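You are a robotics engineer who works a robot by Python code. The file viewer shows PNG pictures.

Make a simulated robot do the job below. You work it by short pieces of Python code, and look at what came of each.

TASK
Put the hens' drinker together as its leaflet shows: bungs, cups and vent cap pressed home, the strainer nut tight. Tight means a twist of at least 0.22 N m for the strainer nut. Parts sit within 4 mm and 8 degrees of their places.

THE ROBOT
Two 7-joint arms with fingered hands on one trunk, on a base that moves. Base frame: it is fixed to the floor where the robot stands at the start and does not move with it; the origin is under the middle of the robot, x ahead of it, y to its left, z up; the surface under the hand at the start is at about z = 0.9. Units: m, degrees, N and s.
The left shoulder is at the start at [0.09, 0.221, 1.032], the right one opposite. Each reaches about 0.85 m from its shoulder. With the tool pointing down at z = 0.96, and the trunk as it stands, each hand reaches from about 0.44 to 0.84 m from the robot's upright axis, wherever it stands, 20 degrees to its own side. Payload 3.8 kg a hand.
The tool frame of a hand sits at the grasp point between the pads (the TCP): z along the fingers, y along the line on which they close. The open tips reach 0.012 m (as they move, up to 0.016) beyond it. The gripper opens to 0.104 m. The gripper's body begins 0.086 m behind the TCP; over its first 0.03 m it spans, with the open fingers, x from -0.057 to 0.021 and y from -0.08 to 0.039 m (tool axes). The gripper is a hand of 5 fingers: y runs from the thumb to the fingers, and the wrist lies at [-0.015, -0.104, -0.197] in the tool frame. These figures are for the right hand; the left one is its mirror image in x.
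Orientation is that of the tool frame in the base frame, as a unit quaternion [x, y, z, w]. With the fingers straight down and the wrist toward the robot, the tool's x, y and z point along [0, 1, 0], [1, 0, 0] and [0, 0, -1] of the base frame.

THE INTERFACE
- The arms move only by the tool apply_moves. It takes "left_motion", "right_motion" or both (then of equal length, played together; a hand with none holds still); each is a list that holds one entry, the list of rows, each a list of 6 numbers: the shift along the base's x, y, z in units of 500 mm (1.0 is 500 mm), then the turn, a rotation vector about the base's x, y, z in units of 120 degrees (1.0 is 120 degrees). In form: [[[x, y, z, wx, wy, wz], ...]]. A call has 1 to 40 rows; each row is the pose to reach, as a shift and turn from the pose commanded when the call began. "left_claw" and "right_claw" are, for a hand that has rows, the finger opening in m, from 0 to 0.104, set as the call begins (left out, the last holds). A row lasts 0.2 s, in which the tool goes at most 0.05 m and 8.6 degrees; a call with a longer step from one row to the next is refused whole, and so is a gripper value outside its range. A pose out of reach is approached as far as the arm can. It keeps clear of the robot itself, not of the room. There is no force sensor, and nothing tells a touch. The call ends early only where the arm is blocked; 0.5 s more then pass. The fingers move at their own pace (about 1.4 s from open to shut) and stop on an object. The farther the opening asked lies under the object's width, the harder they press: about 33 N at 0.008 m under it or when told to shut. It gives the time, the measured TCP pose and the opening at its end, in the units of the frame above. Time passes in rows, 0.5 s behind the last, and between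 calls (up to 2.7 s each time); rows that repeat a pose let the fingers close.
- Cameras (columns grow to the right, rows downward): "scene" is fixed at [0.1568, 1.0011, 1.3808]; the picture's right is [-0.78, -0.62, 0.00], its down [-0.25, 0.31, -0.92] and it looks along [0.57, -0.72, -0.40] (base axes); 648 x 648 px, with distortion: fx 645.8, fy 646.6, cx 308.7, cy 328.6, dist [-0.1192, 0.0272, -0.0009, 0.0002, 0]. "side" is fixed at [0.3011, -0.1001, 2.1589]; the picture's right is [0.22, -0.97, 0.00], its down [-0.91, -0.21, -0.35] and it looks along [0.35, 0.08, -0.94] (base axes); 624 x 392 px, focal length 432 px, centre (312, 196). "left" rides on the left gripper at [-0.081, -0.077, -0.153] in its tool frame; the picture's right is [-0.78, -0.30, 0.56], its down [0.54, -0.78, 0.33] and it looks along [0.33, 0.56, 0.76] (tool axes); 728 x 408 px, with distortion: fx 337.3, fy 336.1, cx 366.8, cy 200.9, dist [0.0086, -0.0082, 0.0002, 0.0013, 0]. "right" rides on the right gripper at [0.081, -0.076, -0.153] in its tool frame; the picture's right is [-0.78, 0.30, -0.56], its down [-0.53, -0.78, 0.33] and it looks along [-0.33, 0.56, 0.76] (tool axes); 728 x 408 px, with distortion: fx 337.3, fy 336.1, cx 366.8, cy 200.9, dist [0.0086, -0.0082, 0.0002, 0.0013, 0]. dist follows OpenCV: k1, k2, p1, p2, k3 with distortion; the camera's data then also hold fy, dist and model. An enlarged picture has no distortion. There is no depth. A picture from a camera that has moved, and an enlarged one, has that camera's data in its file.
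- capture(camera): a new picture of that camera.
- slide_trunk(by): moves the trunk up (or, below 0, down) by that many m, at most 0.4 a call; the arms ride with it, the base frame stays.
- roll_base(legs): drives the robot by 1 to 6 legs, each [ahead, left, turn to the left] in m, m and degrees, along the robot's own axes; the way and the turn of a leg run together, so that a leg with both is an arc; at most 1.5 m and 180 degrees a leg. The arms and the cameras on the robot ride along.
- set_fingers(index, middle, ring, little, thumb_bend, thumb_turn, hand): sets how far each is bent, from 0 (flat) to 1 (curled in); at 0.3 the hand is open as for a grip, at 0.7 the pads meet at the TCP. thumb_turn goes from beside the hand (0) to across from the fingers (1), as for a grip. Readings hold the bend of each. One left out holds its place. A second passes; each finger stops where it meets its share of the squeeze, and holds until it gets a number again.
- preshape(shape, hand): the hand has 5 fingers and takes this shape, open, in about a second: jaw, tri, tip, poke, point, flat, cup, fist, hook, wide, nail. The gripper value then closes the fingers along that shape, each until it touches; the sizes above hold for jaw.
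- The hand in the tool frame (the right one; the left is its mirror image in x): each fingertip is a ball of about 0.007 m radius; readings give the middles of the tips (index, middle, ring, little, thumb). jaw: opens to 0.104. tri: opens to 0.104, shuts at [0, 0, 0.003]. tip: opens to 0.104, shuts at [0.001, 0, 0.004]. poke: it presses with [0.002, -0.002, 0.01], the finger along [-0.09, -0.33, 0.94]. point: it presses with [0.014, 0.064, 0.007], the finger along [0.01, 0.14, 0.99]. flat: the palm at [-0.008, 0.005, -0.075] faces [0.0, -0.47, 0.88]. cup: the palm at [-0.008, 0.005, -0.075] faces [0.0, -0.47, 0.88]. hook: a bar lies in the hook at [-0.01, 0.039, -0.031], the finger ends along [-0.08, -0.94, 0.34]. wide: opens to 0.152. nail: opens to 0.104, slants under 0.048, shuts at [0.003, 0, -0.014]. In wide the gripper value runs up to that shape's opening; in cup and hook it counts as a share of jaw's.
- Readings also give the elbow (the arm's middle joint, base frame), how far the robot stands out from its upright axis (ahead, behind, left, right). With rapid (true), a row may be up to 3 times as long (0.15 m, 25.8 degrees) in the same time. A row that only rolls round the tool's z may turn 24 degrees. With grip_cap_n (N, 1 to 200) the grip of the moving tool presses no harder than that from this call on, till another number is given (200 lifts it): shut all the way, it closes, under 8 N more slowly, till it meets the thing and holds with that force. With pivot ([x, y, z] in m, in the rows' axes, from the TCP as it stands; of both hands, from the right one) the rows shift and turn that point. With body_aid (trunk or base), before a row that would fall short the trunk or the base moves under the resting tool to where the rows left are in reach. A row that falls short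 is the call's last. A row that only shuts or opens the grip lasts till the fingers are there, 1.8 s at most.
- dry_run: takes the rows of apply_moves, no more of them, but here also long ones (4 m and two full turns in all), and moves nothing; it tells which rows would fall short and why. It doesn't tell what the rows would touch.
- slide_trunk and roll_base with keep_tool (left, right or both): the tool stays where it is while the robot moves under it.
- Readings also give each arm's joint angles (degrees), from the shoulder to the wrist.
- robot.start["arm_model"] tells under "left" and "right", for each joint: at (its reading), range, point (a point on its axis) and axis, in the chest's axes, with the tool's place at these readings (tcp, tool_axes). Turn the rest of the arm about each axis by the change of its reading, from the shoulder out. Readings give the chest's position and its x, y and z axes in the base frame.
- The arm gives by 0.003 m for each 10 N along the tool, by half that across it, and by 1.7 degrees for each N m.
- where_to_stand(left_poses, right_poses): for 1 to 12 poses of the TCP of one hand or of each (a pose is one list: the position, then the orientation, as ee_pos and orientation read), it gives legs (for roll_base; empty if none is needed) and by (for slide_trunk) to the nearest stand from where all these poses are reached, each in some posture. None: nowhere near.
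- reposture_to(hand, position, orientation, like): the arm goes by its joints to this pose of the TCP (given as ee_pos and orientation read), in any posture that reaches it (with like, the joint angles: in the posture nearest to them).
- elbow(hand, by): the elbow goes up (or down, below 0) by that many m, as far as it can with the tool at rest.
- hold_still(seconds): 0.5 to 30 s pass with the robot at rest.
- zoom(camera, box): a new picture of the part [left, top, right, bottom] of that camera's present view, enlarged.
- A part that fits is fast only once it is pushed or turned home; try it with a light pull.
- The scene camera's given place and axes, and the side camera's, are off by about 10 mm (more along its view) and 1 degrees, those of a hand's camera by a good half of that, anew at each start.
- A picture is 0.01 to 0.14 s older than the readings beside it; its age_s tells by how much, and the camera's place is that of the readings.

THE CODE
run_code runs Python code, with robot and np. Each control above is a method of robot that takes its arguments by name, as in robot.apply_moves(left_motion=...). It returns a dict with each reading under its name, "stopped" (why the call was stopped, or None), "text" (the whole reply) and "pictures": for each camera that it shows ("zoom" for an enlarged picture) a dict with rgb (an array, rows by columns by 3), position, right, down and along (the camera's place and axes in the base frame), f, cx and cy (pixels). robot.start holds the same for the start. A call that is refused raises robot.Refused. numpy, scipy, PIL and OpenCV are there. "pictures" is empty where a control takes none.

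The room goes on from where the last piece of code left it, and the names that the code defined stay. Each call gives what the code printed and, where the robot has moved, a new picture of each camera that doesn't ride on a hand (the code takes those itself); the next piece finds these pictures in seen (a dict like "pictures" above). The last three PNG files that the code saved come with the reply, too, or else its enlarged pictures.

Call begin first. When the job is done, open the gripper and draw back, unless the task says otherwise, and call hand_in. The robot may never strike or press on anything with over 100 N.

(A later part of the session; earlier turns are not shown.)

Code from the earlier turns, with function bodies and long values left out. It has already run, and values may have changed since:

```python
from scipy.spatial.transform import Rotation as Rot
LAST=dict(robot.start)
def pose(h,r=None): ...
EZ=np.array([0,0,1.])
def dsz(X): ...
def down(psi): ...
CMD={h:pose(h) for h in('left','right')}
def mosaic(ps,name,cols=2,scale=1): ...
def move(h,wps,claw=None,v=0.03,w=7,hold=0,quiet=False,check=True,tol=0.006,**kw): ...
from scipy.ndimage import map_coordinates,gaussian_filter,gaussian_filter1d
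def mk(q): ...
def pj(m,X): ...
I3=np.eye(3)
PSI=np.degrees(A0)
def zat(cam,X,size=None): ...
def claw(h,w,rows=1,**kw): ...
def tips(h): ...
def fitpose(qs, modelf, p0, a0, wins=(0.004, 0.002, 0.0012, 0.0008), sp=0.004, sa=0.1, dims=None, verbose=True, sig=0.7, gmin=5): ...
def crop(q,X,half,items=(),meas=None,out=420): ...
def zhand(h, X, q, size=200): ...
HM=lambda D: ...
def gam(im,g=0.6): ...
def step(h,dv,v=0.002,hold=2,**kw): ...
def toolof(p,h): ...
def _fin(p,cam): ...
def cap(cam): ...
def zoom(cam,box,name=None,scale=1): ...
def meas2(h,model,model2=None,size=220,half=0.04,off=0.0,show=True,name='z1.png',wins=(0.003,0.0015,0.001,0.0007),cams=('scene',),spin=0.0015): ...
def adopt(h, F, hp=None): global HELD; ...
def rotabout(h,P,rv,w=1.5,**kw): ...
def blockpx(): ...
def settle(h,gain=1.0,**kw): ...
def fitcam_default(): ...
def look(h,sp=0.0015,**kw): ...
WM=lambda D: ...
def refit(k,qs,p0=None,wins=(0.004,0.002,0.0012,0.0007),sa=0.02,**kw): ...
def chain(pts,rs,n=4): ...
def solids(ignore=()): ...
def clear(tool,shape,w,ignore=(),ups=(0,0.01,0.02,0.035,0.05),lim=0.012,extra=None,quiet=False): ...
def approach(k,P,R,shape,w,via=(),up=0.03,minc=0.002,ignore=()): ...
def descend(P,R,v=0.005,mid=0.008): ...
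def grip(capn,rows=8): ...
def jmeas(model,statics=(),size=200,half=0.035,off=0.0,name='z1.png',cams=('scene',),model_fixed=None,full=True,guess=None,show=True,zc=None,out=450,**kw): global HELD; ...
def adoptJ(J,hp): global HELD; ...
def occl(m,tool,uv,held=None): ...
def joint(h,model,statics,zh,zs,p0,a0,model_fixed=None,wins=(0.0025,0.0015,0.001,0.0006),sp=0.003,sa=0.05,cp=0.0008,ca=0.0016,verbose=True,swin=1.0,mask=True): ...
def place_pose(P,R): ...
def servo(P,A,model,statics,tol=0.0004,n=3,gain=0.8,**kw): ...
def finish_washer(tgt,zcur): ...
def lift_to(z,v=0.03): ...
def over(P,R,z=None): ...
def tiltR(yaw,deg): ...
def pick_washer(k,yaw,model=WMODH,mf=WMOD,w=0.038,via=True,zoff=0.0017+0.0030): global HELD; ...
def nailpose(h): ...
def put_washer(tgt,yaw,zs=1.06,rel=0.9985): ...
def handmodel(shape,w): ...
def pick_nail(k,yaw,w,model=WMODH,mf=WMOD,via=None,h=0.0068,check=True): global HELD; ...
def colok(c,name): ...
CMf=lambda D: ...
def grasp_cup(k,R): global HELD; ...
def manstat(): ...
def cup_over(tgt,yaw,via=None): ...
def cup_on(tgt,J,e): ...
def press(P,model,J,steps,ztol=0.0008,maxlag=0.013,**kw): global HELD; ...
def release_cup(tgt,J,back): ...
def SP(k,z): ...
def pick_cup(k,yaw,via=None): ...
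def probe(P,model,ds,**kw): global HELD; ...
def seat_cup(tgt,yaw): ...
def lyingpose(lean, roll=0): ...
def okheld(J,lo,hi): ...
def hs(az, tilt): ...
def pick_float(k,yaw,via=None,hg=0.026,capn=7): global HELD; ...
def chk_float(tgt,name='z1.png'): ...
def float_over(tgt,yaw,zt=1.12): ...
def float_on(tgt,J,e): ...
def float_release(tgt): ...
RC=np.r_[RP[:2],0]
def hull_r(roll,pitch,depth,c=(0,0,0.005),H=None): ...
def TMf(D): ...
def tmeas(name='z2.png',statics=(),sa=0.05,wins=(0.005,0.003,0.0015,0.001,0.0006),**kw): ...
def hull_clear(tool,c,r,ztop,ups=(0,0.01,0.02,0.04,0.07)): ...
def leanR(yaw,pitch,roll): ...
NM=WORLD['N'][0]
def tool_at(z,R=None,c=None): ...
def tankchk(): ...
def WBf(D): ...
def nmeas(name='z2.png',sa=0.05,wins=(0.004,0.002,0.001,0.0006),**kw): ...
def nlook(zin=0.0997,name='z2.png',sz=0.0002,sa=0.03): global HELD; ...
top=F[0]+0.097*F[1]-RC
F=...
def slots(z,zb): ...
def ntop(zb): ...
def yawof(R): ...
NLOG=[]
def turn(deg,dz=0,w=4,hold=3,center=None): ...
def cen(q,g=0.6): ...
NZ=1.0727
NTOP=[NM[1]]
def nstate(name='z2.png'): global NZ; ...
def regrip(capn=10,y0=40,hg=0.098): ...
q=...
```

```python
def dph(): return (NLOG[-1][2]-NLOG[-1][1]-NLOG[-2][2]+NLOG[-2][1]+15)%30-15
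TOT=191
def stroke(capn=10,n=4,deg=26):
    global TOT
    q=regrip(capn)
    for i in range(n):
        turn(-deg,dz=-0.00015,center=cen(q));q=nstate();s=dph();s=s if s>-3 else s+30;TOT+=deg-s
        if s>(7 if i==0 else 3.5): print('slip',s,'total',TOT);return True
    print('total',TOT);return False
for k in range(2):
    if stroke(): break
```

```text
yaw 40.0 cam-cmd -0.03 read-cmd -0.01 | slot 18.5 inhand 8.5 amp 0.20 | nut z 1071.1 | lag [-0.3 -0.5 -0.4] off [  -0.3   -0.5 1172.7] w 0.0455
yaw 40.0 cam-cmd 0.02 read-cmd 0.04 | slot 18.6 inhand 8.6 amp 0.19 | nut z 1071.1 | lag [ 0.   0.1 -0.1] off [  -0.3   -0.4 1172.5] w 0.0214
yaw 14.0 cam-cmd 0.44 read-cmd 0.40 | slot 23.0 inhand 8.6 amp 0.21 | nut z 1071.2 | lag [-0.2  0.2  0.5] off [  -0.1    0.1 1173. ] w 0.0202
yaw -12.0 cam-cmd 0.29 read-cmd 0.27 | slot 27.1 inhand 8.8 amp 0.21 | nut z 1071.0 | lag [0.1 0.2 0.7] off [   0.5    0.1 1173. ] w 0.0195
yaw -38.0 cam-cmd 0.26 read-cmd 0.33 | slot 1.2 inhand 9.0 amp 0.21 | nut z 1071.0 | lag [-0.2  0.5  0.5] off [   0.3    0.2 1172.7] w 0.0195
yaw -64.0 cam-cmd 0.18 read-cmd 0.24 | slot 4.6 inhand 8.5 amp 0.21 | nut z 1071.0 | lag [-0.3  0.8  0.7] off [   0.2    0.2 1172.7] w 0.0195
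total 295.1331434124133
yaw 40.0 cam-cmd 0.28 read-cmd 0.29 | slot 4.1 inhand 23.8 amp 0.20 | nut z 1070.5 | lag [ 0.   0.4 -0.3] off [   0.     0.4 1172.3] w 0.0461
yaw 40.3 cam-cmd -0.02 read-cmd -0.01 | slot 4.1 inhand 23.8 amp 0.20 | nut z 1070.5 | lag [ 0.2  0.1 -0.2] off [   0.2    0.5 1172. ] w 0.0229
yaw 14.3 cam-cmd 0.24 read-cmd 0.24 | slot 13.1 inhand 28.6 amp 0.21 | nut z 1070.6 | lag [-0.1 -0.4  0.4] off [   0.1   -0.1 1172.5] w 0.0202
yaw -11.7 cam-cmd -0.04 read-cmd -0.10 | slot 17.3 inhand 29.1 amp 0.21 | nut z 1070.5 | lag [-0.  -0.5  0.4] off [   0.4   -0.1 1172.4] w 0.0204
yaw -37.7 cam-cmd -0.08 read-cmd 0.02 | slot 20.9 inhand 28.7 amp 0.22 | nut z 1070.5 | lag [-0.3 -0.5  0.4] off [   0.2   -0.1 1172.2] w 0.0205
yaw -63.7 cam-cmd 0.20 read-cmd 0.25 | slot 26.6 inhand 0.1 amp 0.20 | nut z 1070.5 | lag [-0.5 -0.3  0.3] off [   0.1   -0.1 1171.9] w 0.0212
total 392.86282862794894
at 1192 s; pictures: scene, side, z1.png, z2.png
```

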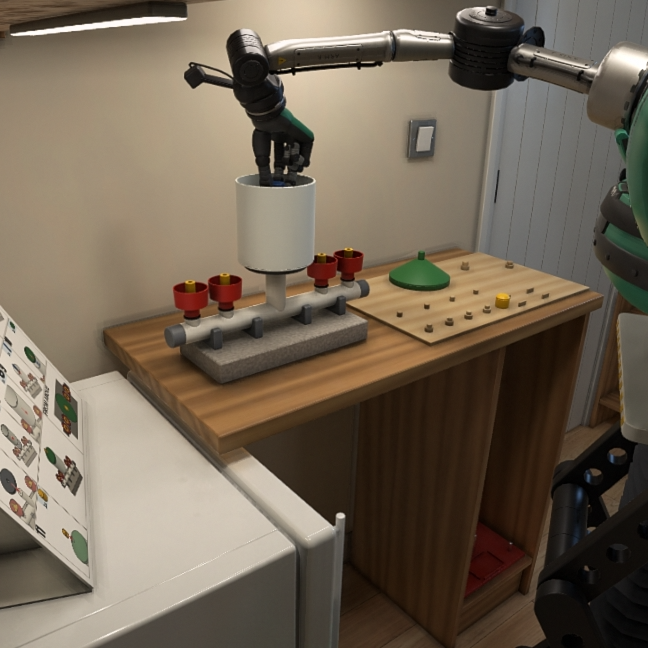

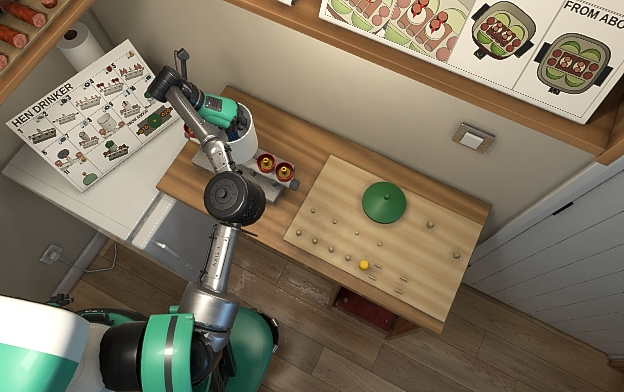

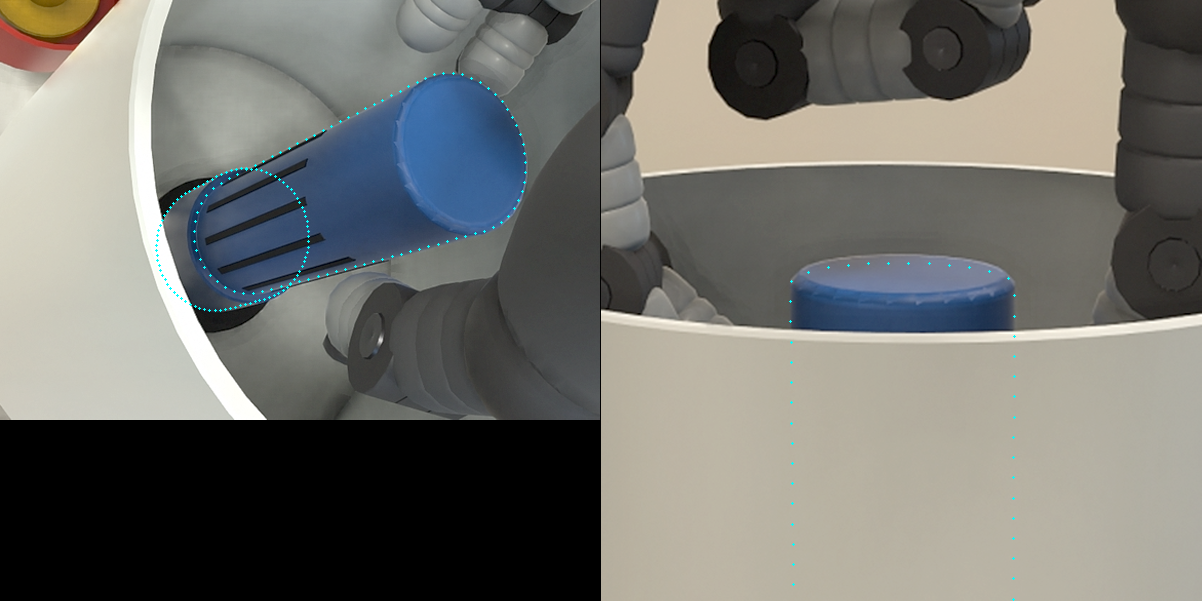

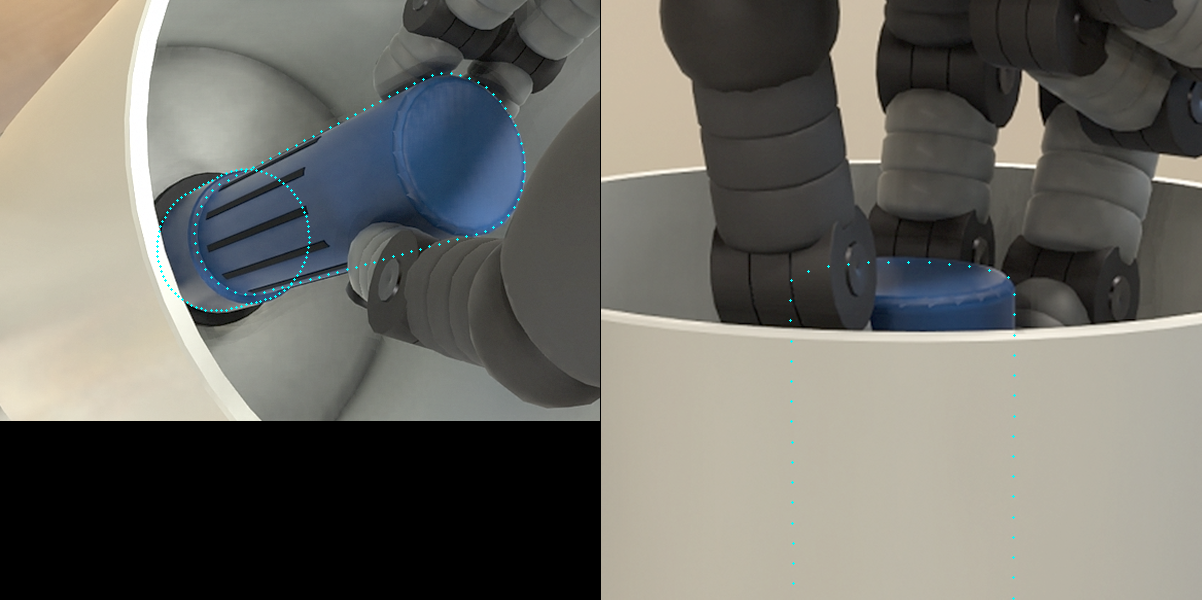

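```python
for k in range(3):
    if stroke(): break
```

```text
yaw 40.0 cam-cmd 0.05 read-cmd 0.09 | slot 26.1 inhand 16.1 amp 0.23 | nut z 1070.1 | lag [-0.3  0.  -0. ] off [  -0.3    0.  1172.1] w 0.0455
yaw 40.0 cam-cmd -0.04 read-cmd 0.01 | slot 26.3 inhand 16.3 amp 0.22 | nut z 1070.0 | lag [ 0.2  0.2 -0.4] off [  -0.     0.2 1171.6] w 0.0212
yaw 14.0 cam-cmd 0.25 read-cmd 0.17 | slot 3.1 inhand 18.8 amp 0.21 | nut z 1069.9 | lag [ 0.3  0.1 -0.3] off [   0.3    0.1 1171.6] w 0.0202
yaw -12.0 cam-cmd 0.30 read-cmd 0.28 | slot 7.8 inhand 19.5 amp 0.24 | nut z 1069.9 | lag [ 0.  -0.5 -0.7] off [   0.2   -0.4 1171.1] w 0.0208
yaw -38.0 cam-cmd 0.18 read-cmd 0.24 | slot 14.5 inhand 22.3 amp 0.21 | nut z 1069.9 | lag [ 0.3 -0.1 -0.7] off [   0.6    0.1 1170.9] w 0.0208
yaw -64.0 cam-cmd 0.40 read-cmd 0.39 | slot 17.0 inhand 20.5 amp 0.22 | nut z 1069.9 | lag [-0.1 -0.5 -0.8] off [   0.1   -0.5 1170.7] w 0.0211
total 492.6481641774574
yaw 40.0 cam-cmd 0.08 read-cmd 0.09 | slot 16.8 inhand 6.7 amp 0.20 | nut z 1069.4 | lag [-0.2 -0.8 -1.1] off [  -0.2   -0.8 1170.4] w 0.0447
yaw 40.1 cam-cmd 0.04 read-cmd 0.04 | slot 16.9 inhand 6.8 amp 0.20 | nut z 1069.4 | lag [ 0.2  0.2 -0.2] off [  -0.    -0.7 1170.2] w 0.0208
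yaw 14.1 cam-cmd 0.34 read-cmd 0.33 | slot 21.5 inhand 7.0 amp 0.21 | nut z 1069.5 | lag [ 0.3 -0.7 -0.2] off [   0.4   -0.9 1170.1] w 0.0217
yaw -11.9 cam-cmd 0.48 read-cmd 0.50 | slot 25.8 inhand 7.3 amp 0.21 | nut z 1069.3 | lag [-0.4 -0.7  0.4] off [  -0.3   -0.3 1170.5] w 0.0203
yaw -37.9 cam-cmd 0.22 read-cmd 0.27 | slot 28.5 inhand 6.2 amp 0.21 | nut z 1069.2 | lag [-1.3 -0.9 -0. ] off [  -0.8   -0.4 1169.9] w 0.0216
yaw -63.9 cam-cmd 0.26 read-cmd 0.35 | slot 3.9 inhand 7.5 amp 0.21 | nut z 1069.3 | lag [-1.6 -0.6  0.3] off [  -0.3   -0.  1170. ] w 0.0205
total 595.9073768295781
yaw 40.0 cam-cmd -0.27 read-cmd -0.25 | slot 3.6 inhand 23.8 amp 0.21 | nut z 1068.8 | lag [ 0.2 -0.7 -0.6] off [   0.2   -0.7 1170.3] w 0.046
yaw 39.7 cam-cmd 0.36 read-cmd 0.42 | slot 4.8 inhand 24.7 amp 0.20 | nut z 1068.9 | lag [ 0.5  0.5 -0.1] off [   0.7   -0.1 1170.2] w 0.0212
yaw 13.7 cam-cmd 0.32 read-cmd 0.31 | slot 12.9 inhand 28.8 amp 0.21 | nut z 1068.9 | lag [0.4 0.4 0.3] off [   0.4    0.1 1170.4] w 0.0202
yaw -12.3 cam-cmd 0.41 read-cmd 0.33 | slot 15.7 inhand 27.6 amp 0.21 | nut z 1068.8 | lag [ 0.1 -0.3  0.2] off [   0.2   -0.7 1170.2] w 0.0207
yaw -38.3 cam-cmd 0.33 read-cmd 0.35 | slot 19.7 inhand 27.6 amp 0.21 | nut z 1068.8 | lag [-0.5 -0.4  0.3] off [  -0.2   -0.4 1170.1] w 0.0206
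yaw -64.3 cam-cmd 0.11 read-cmd 0.17 | slot 24.2 inhand 28.3 amp 0.21 | nut z 1068.7 | lag [-0.8 -0.1  0.2] off [  -0.2   -0.1 1169.9] w 0.0207
total 696.2328750887236
at 1247 s; pictures: scene, side, z1.png, z2.png
```

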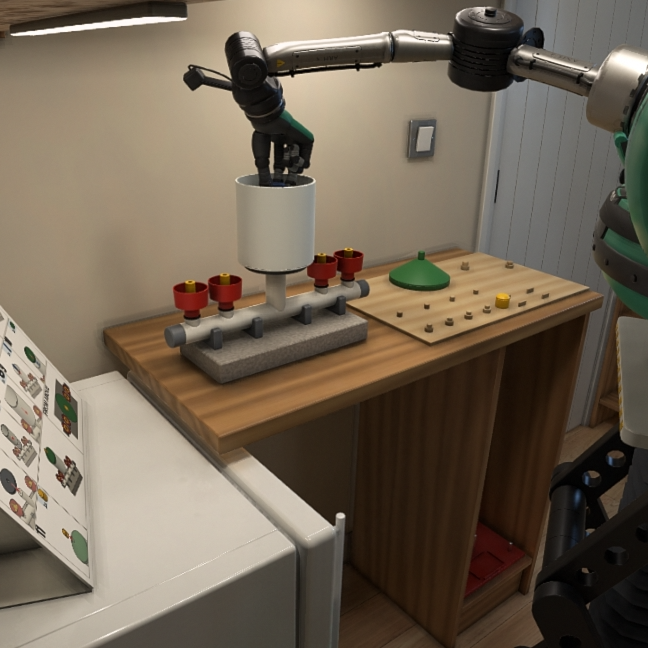

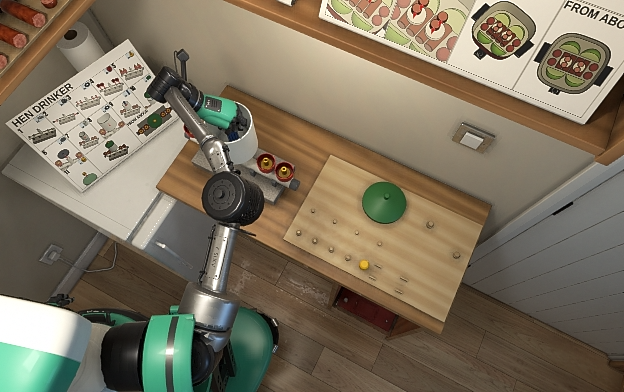

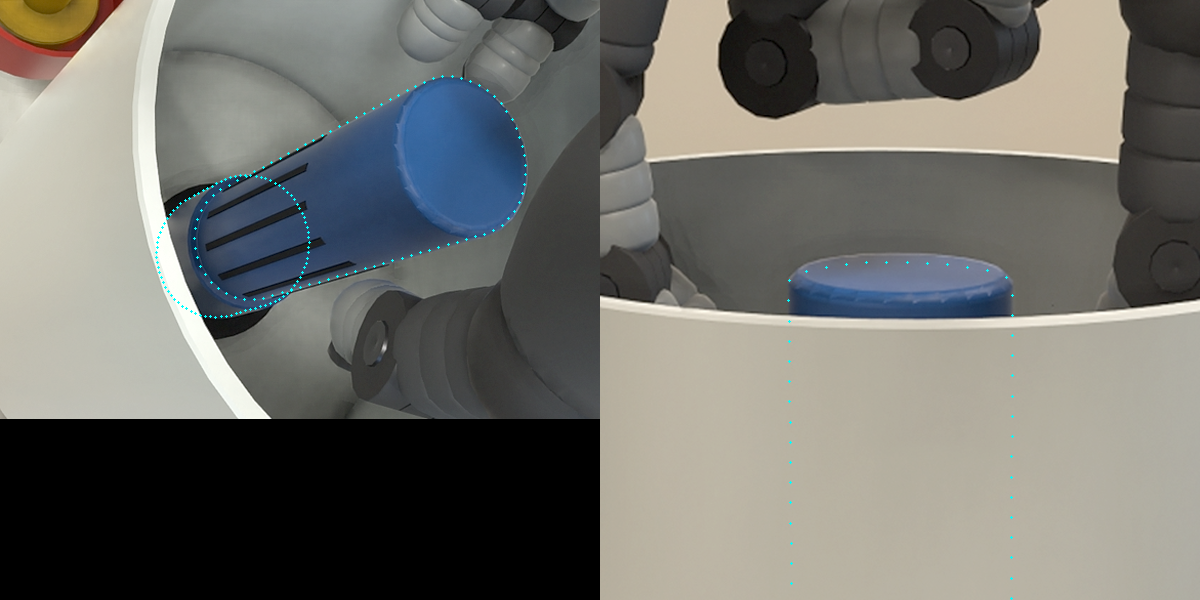

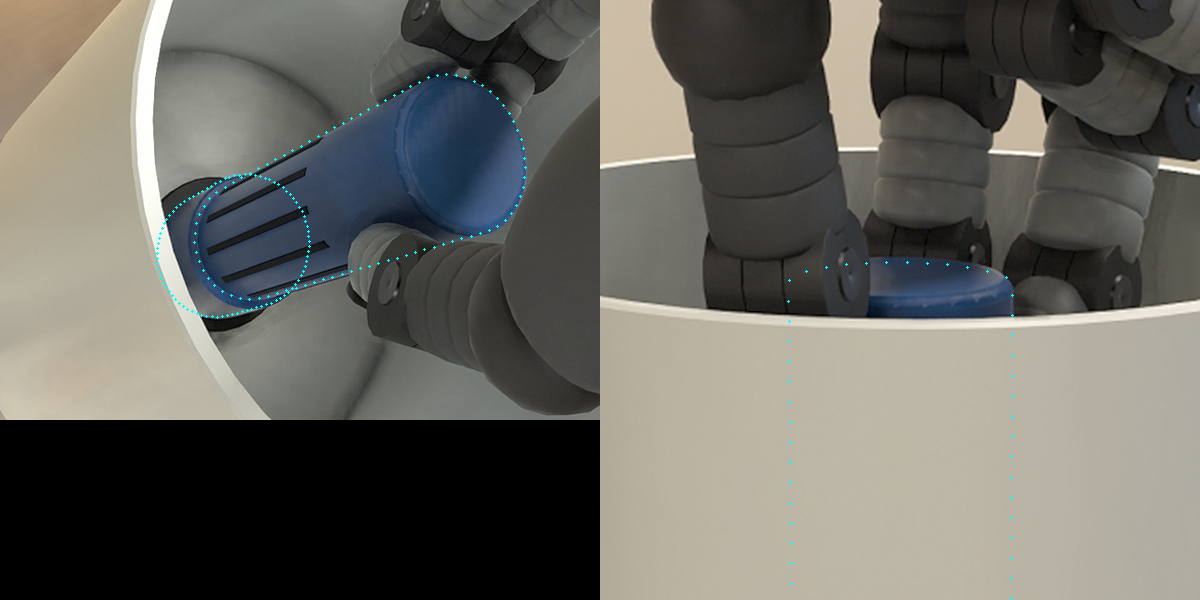

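```python
for k in range(2):
    if stroke(n=6,deg=17): break
```

```text
yaw 40.0 cam-cmd 0.09 read-cmd 0.09 | slot 23.8 inhand 13.8 amp 0.22 | nut z 1068.4 | lag [-0.7 -0.4 -0.1] off [  -0.7   -0.4 1170.2] w 0.0476
yaw 40.1 cam-cmd -0.02 read-cmd -0.01 | slot 23.9 inhand 13.8 amp 0.23 | nut z 1068.4 | lag [ 0.3  0.2 -0.1] off [  -0.4   -0.2 1170.1] w 0.0235
yaw 23.1 cam-cmd 0.03 read-cmd -0.06 | slot 8.7 inhand 15.6 amp 0.23 | nut z 1068.4 | lag [ 0.2  0.2 -0.1] off [  -0.1    0.1 1170. ] w 0.0237
yaw 6.1 cam-cmd -0.06 read-cmd -0.13 | slot 21.7 inhand 15.7 amp 0.24 | nut z 1068.3 | lag [-0.4  0.6  0.1] off [  -0.3    0.5 1170. ] w 0.0231
yaw -10.9 cam-cmd -0.03 read-cmd -0.07 | slot 4.1 inhand 15.0 amp 0.25 | nut z 1068.3 | lag [-0.6  0.7  0.3] off [  -0.1    0.4 1170.1] w 0.0226
yaw -27.9 cam-cmd -0.08 read-cmd -0.09 | slot 19.7 inhand 17.7 amp 0.23 | nut z 1068.2 | lag [-0.6  1.2  0.4] off [   0.3    0.6 1170. ] w 0.0223
yaw -44.9 cam-cmd 0.11 read-cmd 0.27 | slot 2.4 inhand 17.2 amp 0.24 | nut z 1068.3 | lag [-0.8  1.   0.4] off [   0.1   -0.1 1169.9] w 0.0223
yaw -61.9 cam-cmd 0.03 read-cmd 0.12 | slot 16.6 inhand 18.5 amp 0.24 | nut z 1068.3 | lag [-0.8  1.3  0. ] off [   0.3   -0.  1169.3] w 0.0229
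total 793.5241520293145
yaw 40.0 cam-cmd -0.09 read-cmd -0.07 | slot 16.2 inhand 6.2 amp 0.20 | nut z 1067.8 | lag [-0.9  0.7 -0.4] off [  -0.9    0.7 1169.5] w 0.0449
yaw 39.9 cam-cmd 0.03 read-cmd 0.05 | slot 16.2 inhand 6.2 amp 0.20 | nut z 1067.7 | lag [0.  0.  0.2] off [  -0.9    0.7 1169.7] w 0.0201
yaw 22.9 cam-cmd -0.03 read-cmd -0.07 | slot 29.1 inhand 6.2 amp 0.20 | nut z 1067.9 | lag [ 0.2 -0.2  0.3] off [   0.     0.3 1169.7] w 0.0196
yaw 5.9 cam-cmd 0.10 read-cmd 0.13 | slot 13.8 inhand 7.7 amp 0.21 | nut z 1067.8 | lag [0.4 0.2 0.4] off [   0.5    0.6 1169.6] w 0.0196
yaw -11.1 cam-cmd 0.04 read-cmd 0.04 | slot 26.2 inhand 7.2 amp 0.21 | nut z 1067.6 | lag [0.1 0.1 0.1] off [   0.3    0.1 1169.2] w 0.0205
yaw -28.1 cam-cmd -0.00 read-cmd -0.04 | slot 9.1 inhand 7.2 amp 0.21 | nut z 1067.7 | lag [-0.   0.2  0.2] off [   0.3    0.1 1169.1] w 0.0204
yaw -45.1 cam-cmd 0.01 read-cmd 0.12 | slot 23.8 inhand 8.8 amp 0.21 | nut z 1067.7 | lag [0.1 0.6 0.5] off [   0.4    0.2 1169.2] w 0.0193
yaw -62.1 cam-cmd 0.12 read-cmd 0.14 | slot 2.8 inhand 4.8 amp 0.21 | nut z 1067.7 | lag [-0.2  0.2 -0.1] off [   0.2   -0.5 1168.5] w 0.021
slip 25.95926128623568 total 866.9736989165292
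at 1286 s; pictures: scene, side, z1.png, z2.png
```

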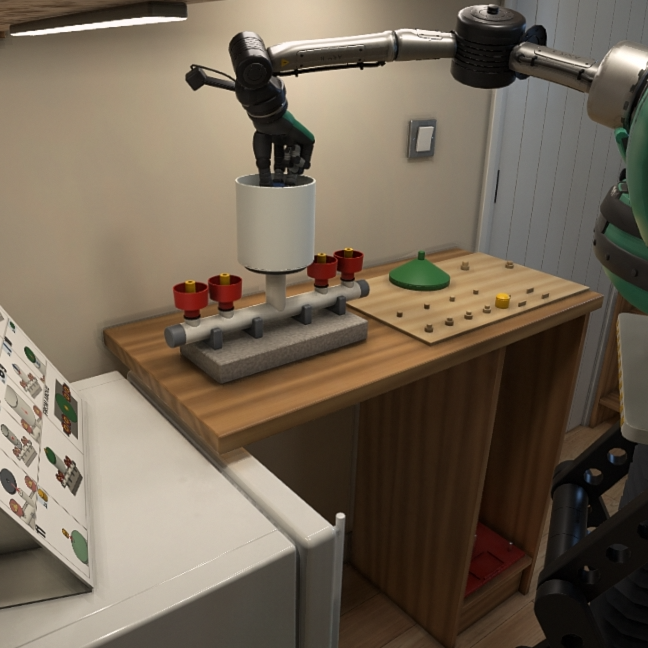

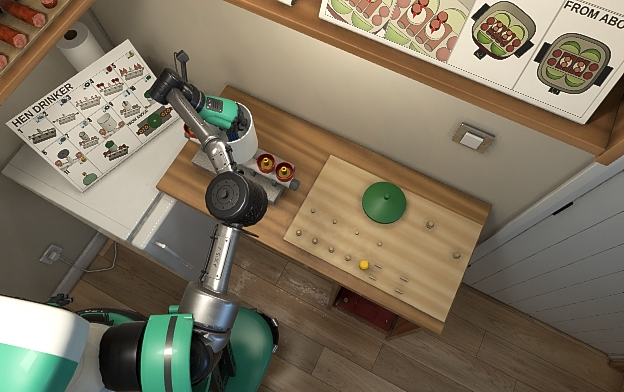

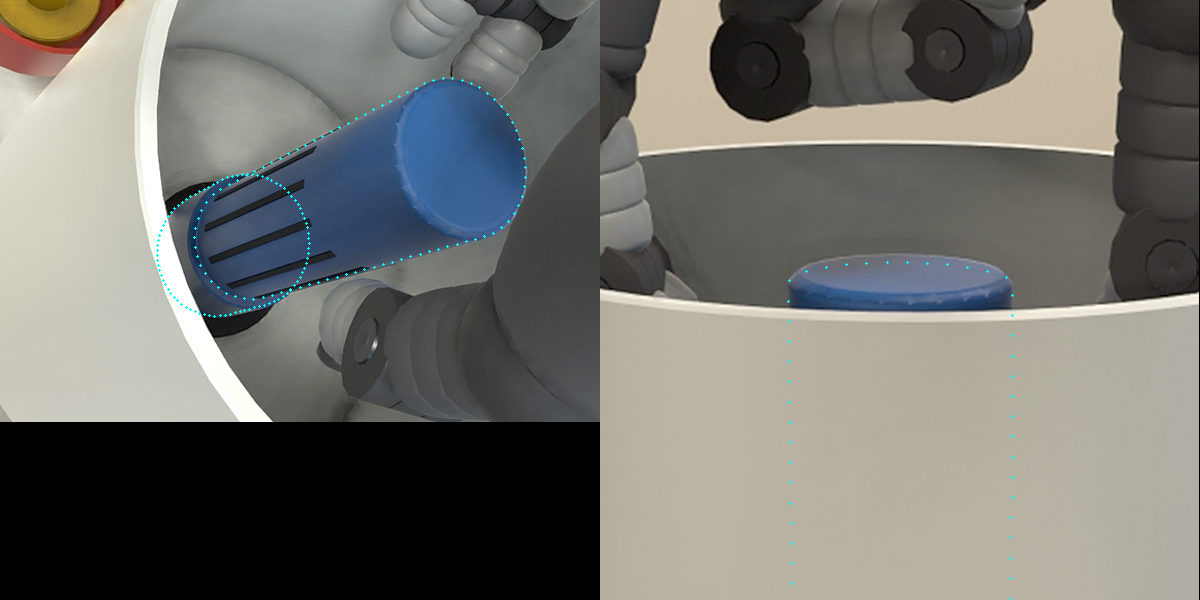

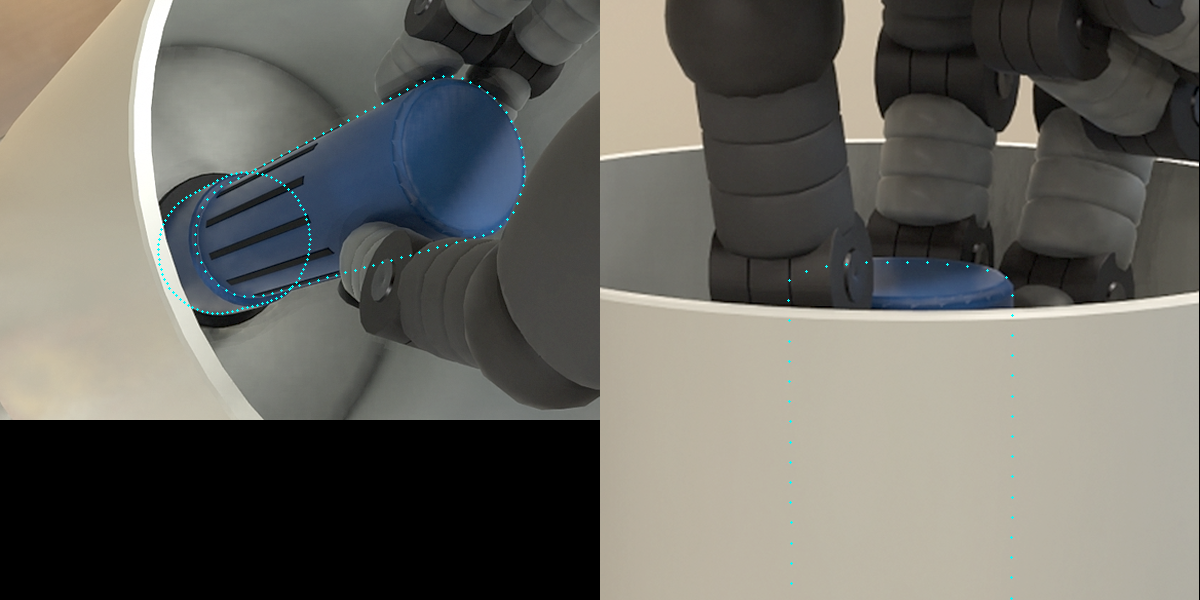

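```python
TOT+=30
def stroke(capn=10,n=6,deg=17):
    global TOT
    q=regrip(capn);acc=0
    for i in range(n):
        turn(-deg,dz=-0.0001,center=cen(q));q=nstate();s=dph();s=s if s>-8 else s+30;TOT+=deg-s;acc+=s
        if acc>9: print('slip',acc,'total',TOT);return True
    print('total',TOT);return False
for k in range(2):
    if stroke(): break
```

```text
yaw 40.0 cam-cmd -0.02 read-cmd -0.02 | slot 2.1 inhand 22.2 amp 0.20 | nut z 1067.1 | lag [-0.3 -0.8 -0.4] off [  -0.3   -0.8 1168.8] w 0.0455
yaw 40.0 cam-cmd -0.07 read-cmd -0.06 | slot 2.3 inhand 22.4 amp 0.20 | nut z 1067.2 | lag [-0.2 -0.3  0. ] off [  -0.5   -1.  1168.9] w 0.0219
yaw 23.0 cam-cmd 0.26 read-cmd 0.20 | slot 22.3 inhand 29.1 amp 0.20 | nut z 1067.3 | lag [-0.7 -0.2  0.2] off [  -0.4   -0.2 1169. ] w 0.0205
yaw 6.0 cam-cmd 0.31 read-cmd 0.28 | slot 3.4 inhand 27.1 amp 0.21 | nut z 1067.2 | lag [-1.1 -0.6  0.4] off [  -0.3   -0.3 1169. ] w 0.0199
yaw -11.0 cam-cmd 0.25 read-cmd 0.25 | slot 16.8 inhand 27.6 amp 0.21 | nut z 1067.0 | lag [-1.6 -0.4  0.5] off [  -0.3    0.  1169. ] w 0.0197
yaw -28.0 cam-cmd 0.34 read-cmd 0.38 | slot 28.5 inhand 26.2 amp 0.21 | nut z 1067.1 | lag [-2.  -0.6  0.6] off [  -0.3   -0.2 1169. ] w 0.0205
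yaw -45.0 cam-cmd 0.23 read-cmd 0.26 | slot 12.7 inhand 27.5 amp 0.21 | nut z 1067.2 | lag [-2.4 -0.   0.6] off [  -0.2    0.3 1168.9] w 0.0203
yaw -62.0 cam-cmd 0.33 read-cmd 0.34 | slot 26.0 inhand 27.7 amp 0.21 | nut z 1067.0 | lag [-2.5  0.5  0.7] off [   0.     0.5 1168.9] w 0.0201
total 993.6736933528766
yaw 40.0 cam-cmd -0.04 read-cmd -0.00 | slot 25.9 inhand 16.0 amp 0.23 | nut z 1066.6 | lag [-0.7 -0.4  0.1] off [  -0.7   -0.4 1168.7] w 0.0463
yaw 40.0 cam-cmd 0.06 read-cmd 0.12 | slot 25.9 inhand 15.9 amp 0.23 | nut z 1066.6 | lag [ 0.2  0.8 -0.1] off [  -0.5    0.4 1168.6] w 0.0232
yaw 23.0 cam-cmd 0.21 read-cmd 0.18 | slot 11.2 inhand 18.1 amp 0.23 | nut z 1066.7 | lag [0.1 0.9 0.2] off [  -0.1    0.4 1168.8] w 0.0227
yaw 6.0 cam-cmd 0.01 read-cmd -0.01 | slot 26.5 inhand 20.5 amp 0.21 | nut z 1066.7 | lag [0.4 0.9 0.5] off [   0.5    0.3 1169. ] w 0.0226
yaw -11.0 cam-cmd 0.03 read-cmd 0.07 | slot 9.6 inhand 20.6 amp 0.21 | nut z 1066.6 | lag [0.5 0.6 0.6] off [   0.7   -0.1 1169. ] w 0.0226
yaw -28.0 cam-cmd 0.33 read-cmd 0.31 | slot 24.6 inhand 22.4 amp 0.21 | nut z 1066.6 | lag [0.4 0.6 0.5] off [   0.4   -0.1 1168.8] w 0.0229
yaw -45.0 cam-cmd 0.29 read-cmd 0.37 | slot 11.5 inhand 26.3 amp 0.20 | nut z 1066.7 | lag [0.4 0.4 0.3] off [   0.4   -0.4 1168.5] w 0.0237
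slip 10.422582248056898 total 1068.2511111048198
at 1325 s; pictures: scene, side, z1.png, z2.png
```

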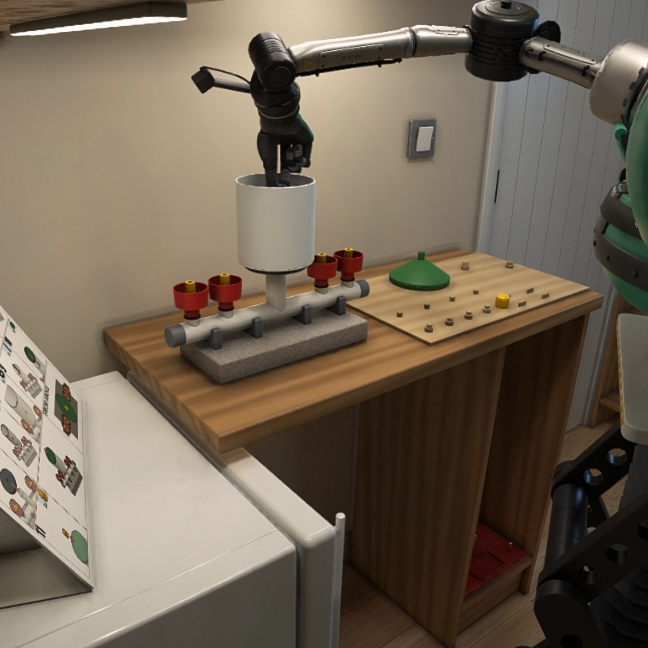

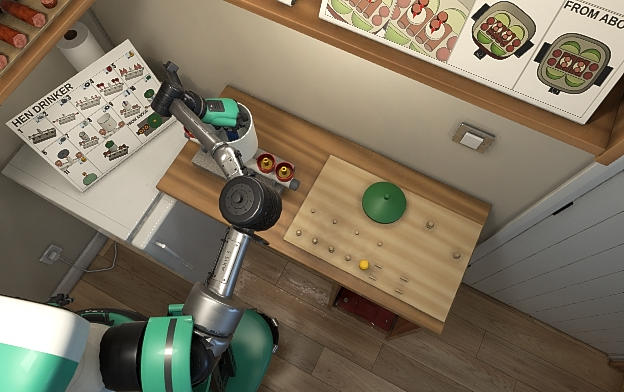

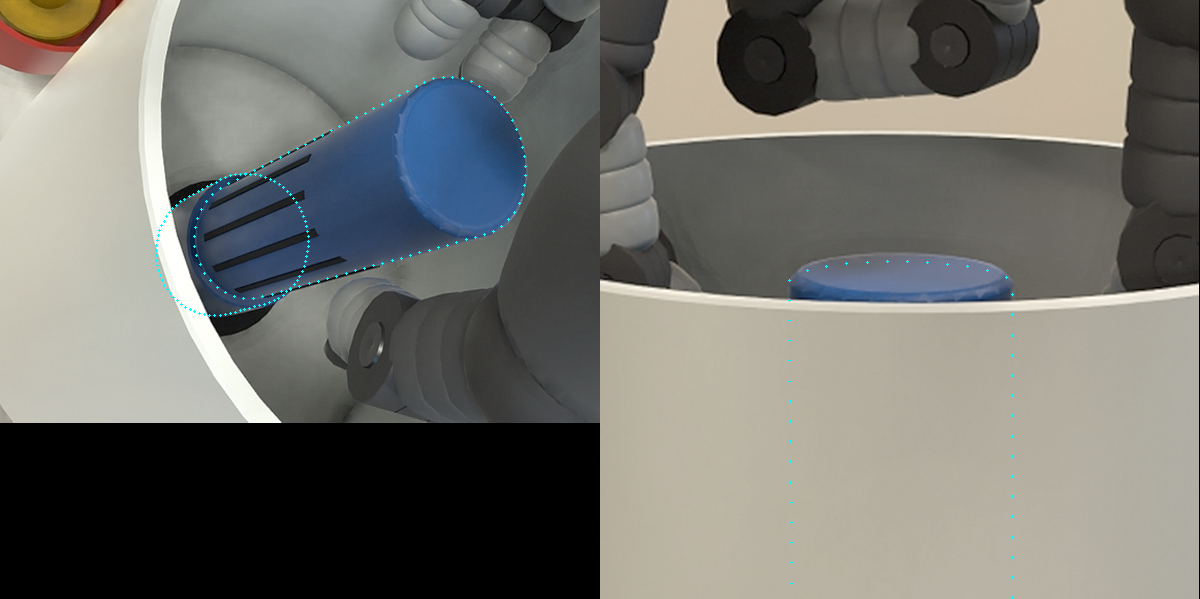

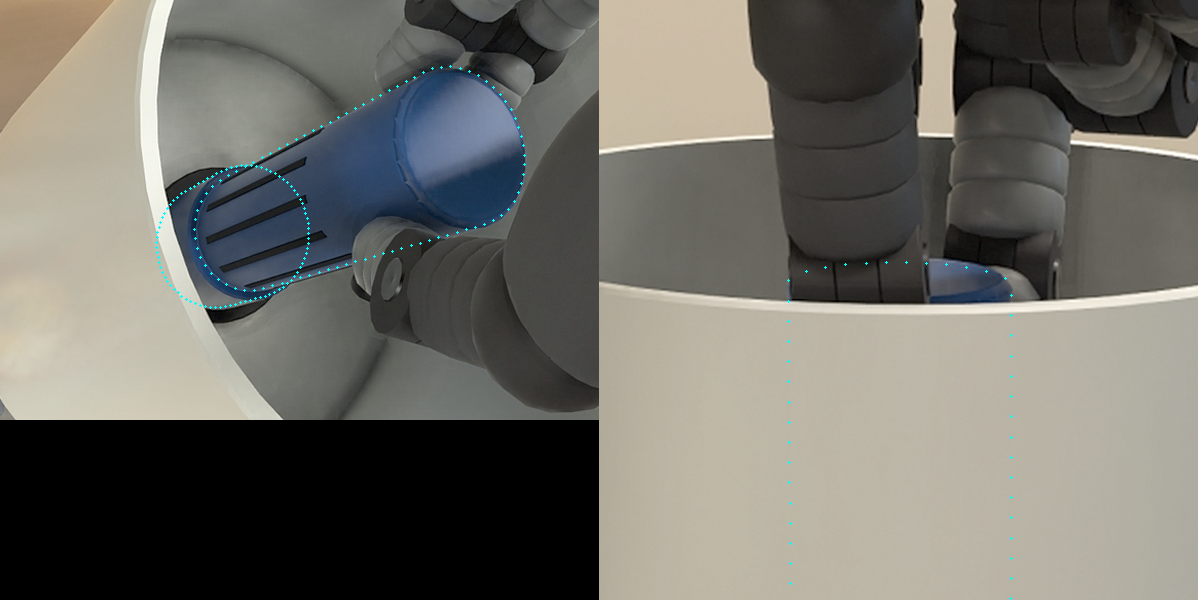

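```python
def fine(q,n,deg):
    global TOT
    st=0
    for i in range(n):
        turn(-deg,w=2,center=cen(q,0.4));q=nstate();d=(NLOG[-2][2]-NLOG[-1][2]+8)%30-8;TOT+=d
        print('     nut turned %.1f total %.1f'%(d,TOT),(tips('right')[[0,1,4]]*1000).round(1).tolist())
        st=st+1 if d<0.2*deg else 0
        if st>=2: break
    return q
q=regrip(10);q=fine(q,10,8)
```

```text
yaw 40.0 cam-cmd 0.26 read-cmd 0.28 | slot 11.2 inhand 1.0 amp 0.21 | nut z 1066.4 | lag [-0.3 -0.1 -0.8] off [  -0.3   -0.1 1167.5] w 0.0443
yaw 40.3 cam-cmd -0.02 read-cmd 0.02 | slot 11.2 inhand 0.9 amp 0.20 | nut z 1066.4 | lag [-0.1  0.2 -0. ] off [  -0.5    0.1 1167.5] w 0.0209
yaw 32.3 cam-cmd -0.01 read-cmd 0.00 | slot 10.9 inhand 8.6 amp 0.20 | nut z 1066.4 | lag [-0.6  0.1  0.1] off [  -0.6    0.2 1167.6] w 0.0202
     nut turned 0.3 total 1068.5 [[10.2, 16.4, 4.2], [-8.6, 18.0, 3.9], [-1.6, -19.2, 2.6]]
yaw 24.3 cam-cmd 0.27 read-cmd 0.26 | slot 4.1 inhand 9.6 amp 0.20 | nut z 1066.5 | lag [-0.9  0.  -0.1] off [  -0.5    0.1 1167.4] w 0.0208
     nut turned 6.8 total 1075.3 [[10.2, 16.4, 4.2], [-9.4, 17.8, 2.9], [-1.6, -19.2, 2.6]]
yaw 16.3 cam-cmd 0.26 read-cmd 0.26 | slot 25.5 inhand 9.0 amp 0.21 | nut z 1066.5 | lag [-0.9  0.2  0. ] off [  -0.1    0.3 1167.5] w 0.0208
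     nut turned 8.6 total 1083.9 [[9.7, 15.8, 3.8], [-8.2, 17.5, 3.1], [-1.4, -19.8, 3.1]]
yaw 8.3 cam-cmd 0.46 read-cmd 0.57 | slot 19.5 inhand 10.8 amp 0.21 | nut z 1066.4 | lag [-1.   0.3 -0.1] off [   0.     0.3 1167.4] w 0.0208
     nut turned 6.0 total 1089.9 [[9.7, 15.8, 3.8], [-8.2, 17.5, 3.1], [-1.4, -19.8, 3.1]]
yaw 0.3 cam-cmd 0.35 read-cmd 0.27 | slot 14.8 inhand 14.2 amp 0.25 | nut z 1066.5 | lag [-1.2  0.8 -0.1] off [   0.1    0.8 1167.4] w 0.0207
     nut turned 4.7 total 1094.6 [[9.7, 15.8, 3.8], [-8.8, 18.1, 4.0], [-2.7, -19.9, 2.8]]
yaw -7.7 cam-cmd 0.40 read-cmd 0.40 | slot 11.0 inhand 18.3 amp 0.24 | nut z 1066.5 | lag [-1.2  1.4 -0. ] off [   0.2    1.  1167.5] w 0.0206
     nut turned 3.8 total 1098.4 [[9.7, 15.8, 3.8], [-8.8, 18.1, 4.0], [-4.6, -19.7, 2.9]]
yaw -15.7 cam-cmd 0.14 read-cmd 0.08 | slot 10.8 inhand 26.4 amp 0.21 | nut z 1066.4 | lag [-1.2 -1.1  0.2] off [   0.3   -1.9 1167.7] w 0.0205
     nut turned 0.1 total 1098.6 [[9.7, 15.8, 3.8], [-9.2, 15.7, 2.7], [-3.6, -21.2, 3.2]]
yaw -23.7 cam-cmd 0.27 read-cmd 0.20 | slot 11.1 inhand 4.5 amp 0.21 | nut z 1066.6 | lag [-1.4  0.3  0.3] off [   0.2    0.2 1167.8] w 0.0213
     nut turned -0.2 total 1098.4 [[9.7, 15.8, 3.8], [-9.2, 16.8, 4.4], [0.8, -19.8, 3.7]]
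at 1345 s; pictures: scene, side, z1.png, z2.png
```

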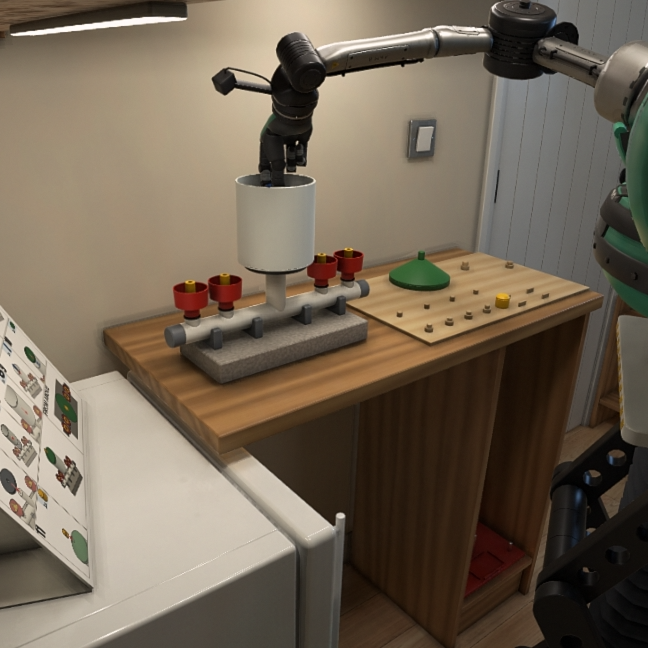

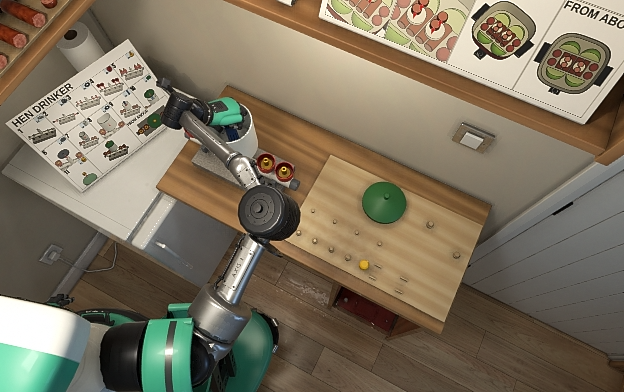

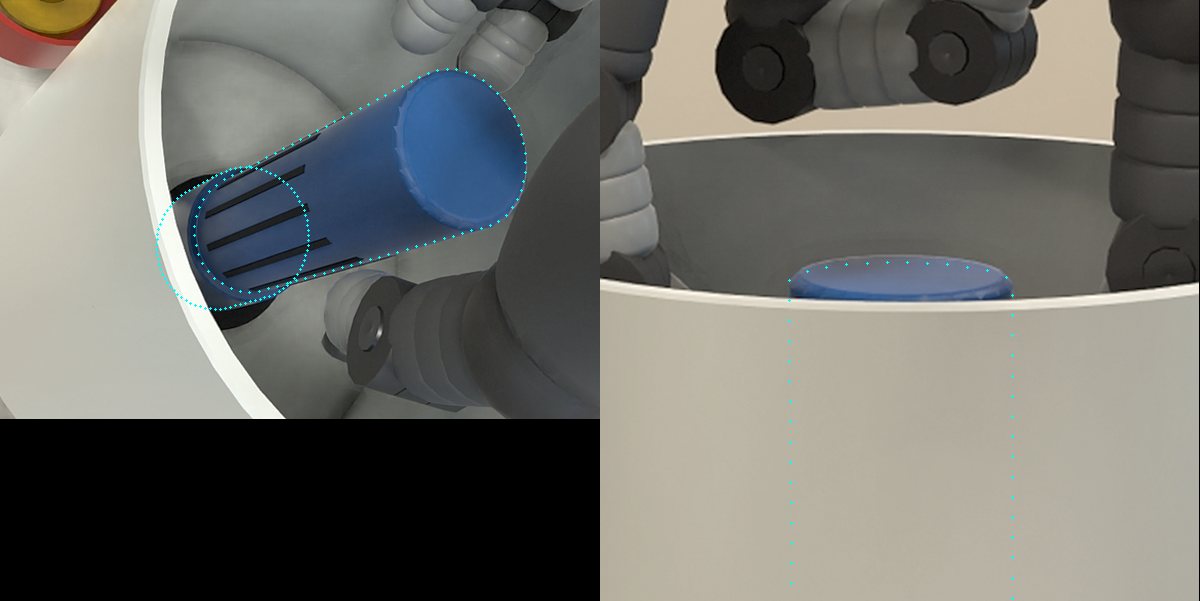

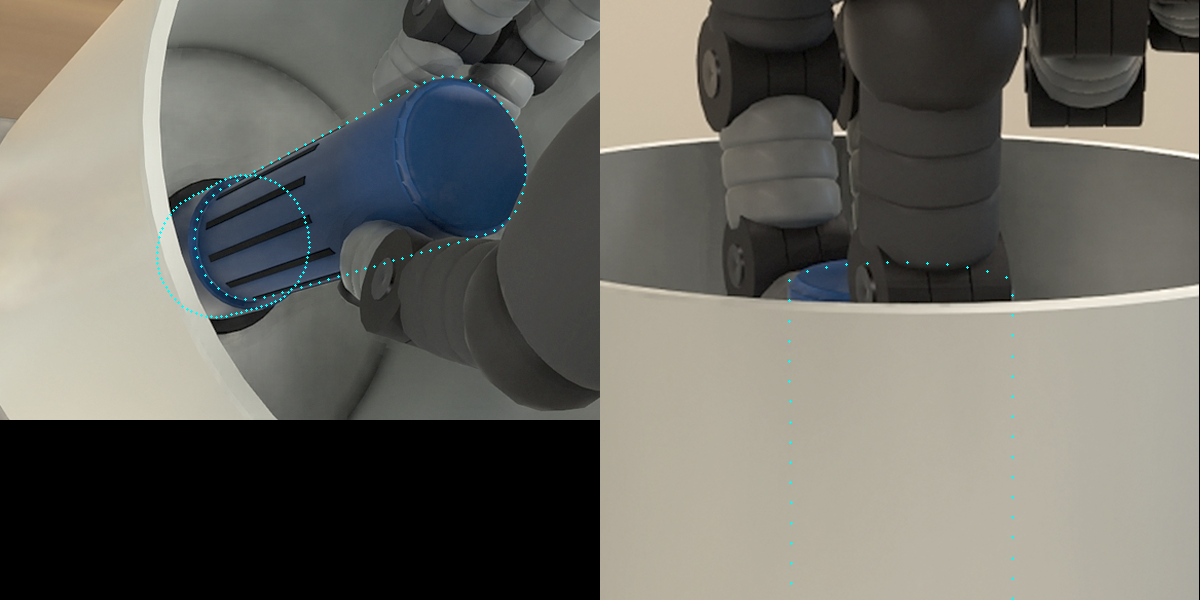

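```python
q=regrip(20);q=fine(q,11,8)
```

```text
yaw 40.0 cam-cmd -0.26 read-cmd -0.26 | slot 10.5 inhand 0.8 amp 0.20 | nut z 1066.3 | lag [0.4 0.4 0.2] off [   0.4    0.4 1168.3] w 0.0454
yaw 39.7 cam-cmd 0.07 read-cmd 0.13 | slot 10.4 inhand 0.6 amp 0.20 | nut z 1066.4 | lag [-0.6 -0.3 -0.2] off [  -0.2    0.1 1168.1] w 0.019
yaw 31.7 cam-cmd 0.38 read-cmd 0.31 | slot 10.5 inhand 8.4 amp 0.20 | nut z 1066.3 | lag [-1.2  0.4 -0.1] off [  -0.6    0.9 1168.2] w 0.0181
     nut turned -0.1 total 1098.2 [[9.0, 14.9, 3.3], [-8.8, 17.0, 4.3], [-1.9, -20.0, 2.9]]
yaw 23.7 cam-cmd 0.75 read-cmd 0.71 | slot 9.8 inhand 15.3 amp 0.23 | nut z 1066.3 | lag [-1.3  0.7 -0.3] off [  -0.3    0.9 1168.1] w 0.0178
     nut turned 0.8 total 1099.0 [[9.9, 14.1, 3.8], [-8.8, 17.0, 4.3], [-3.5, -19.6, 3.0]]
at 1358 s; pictures: scene, side, z1.png, z2.png
```

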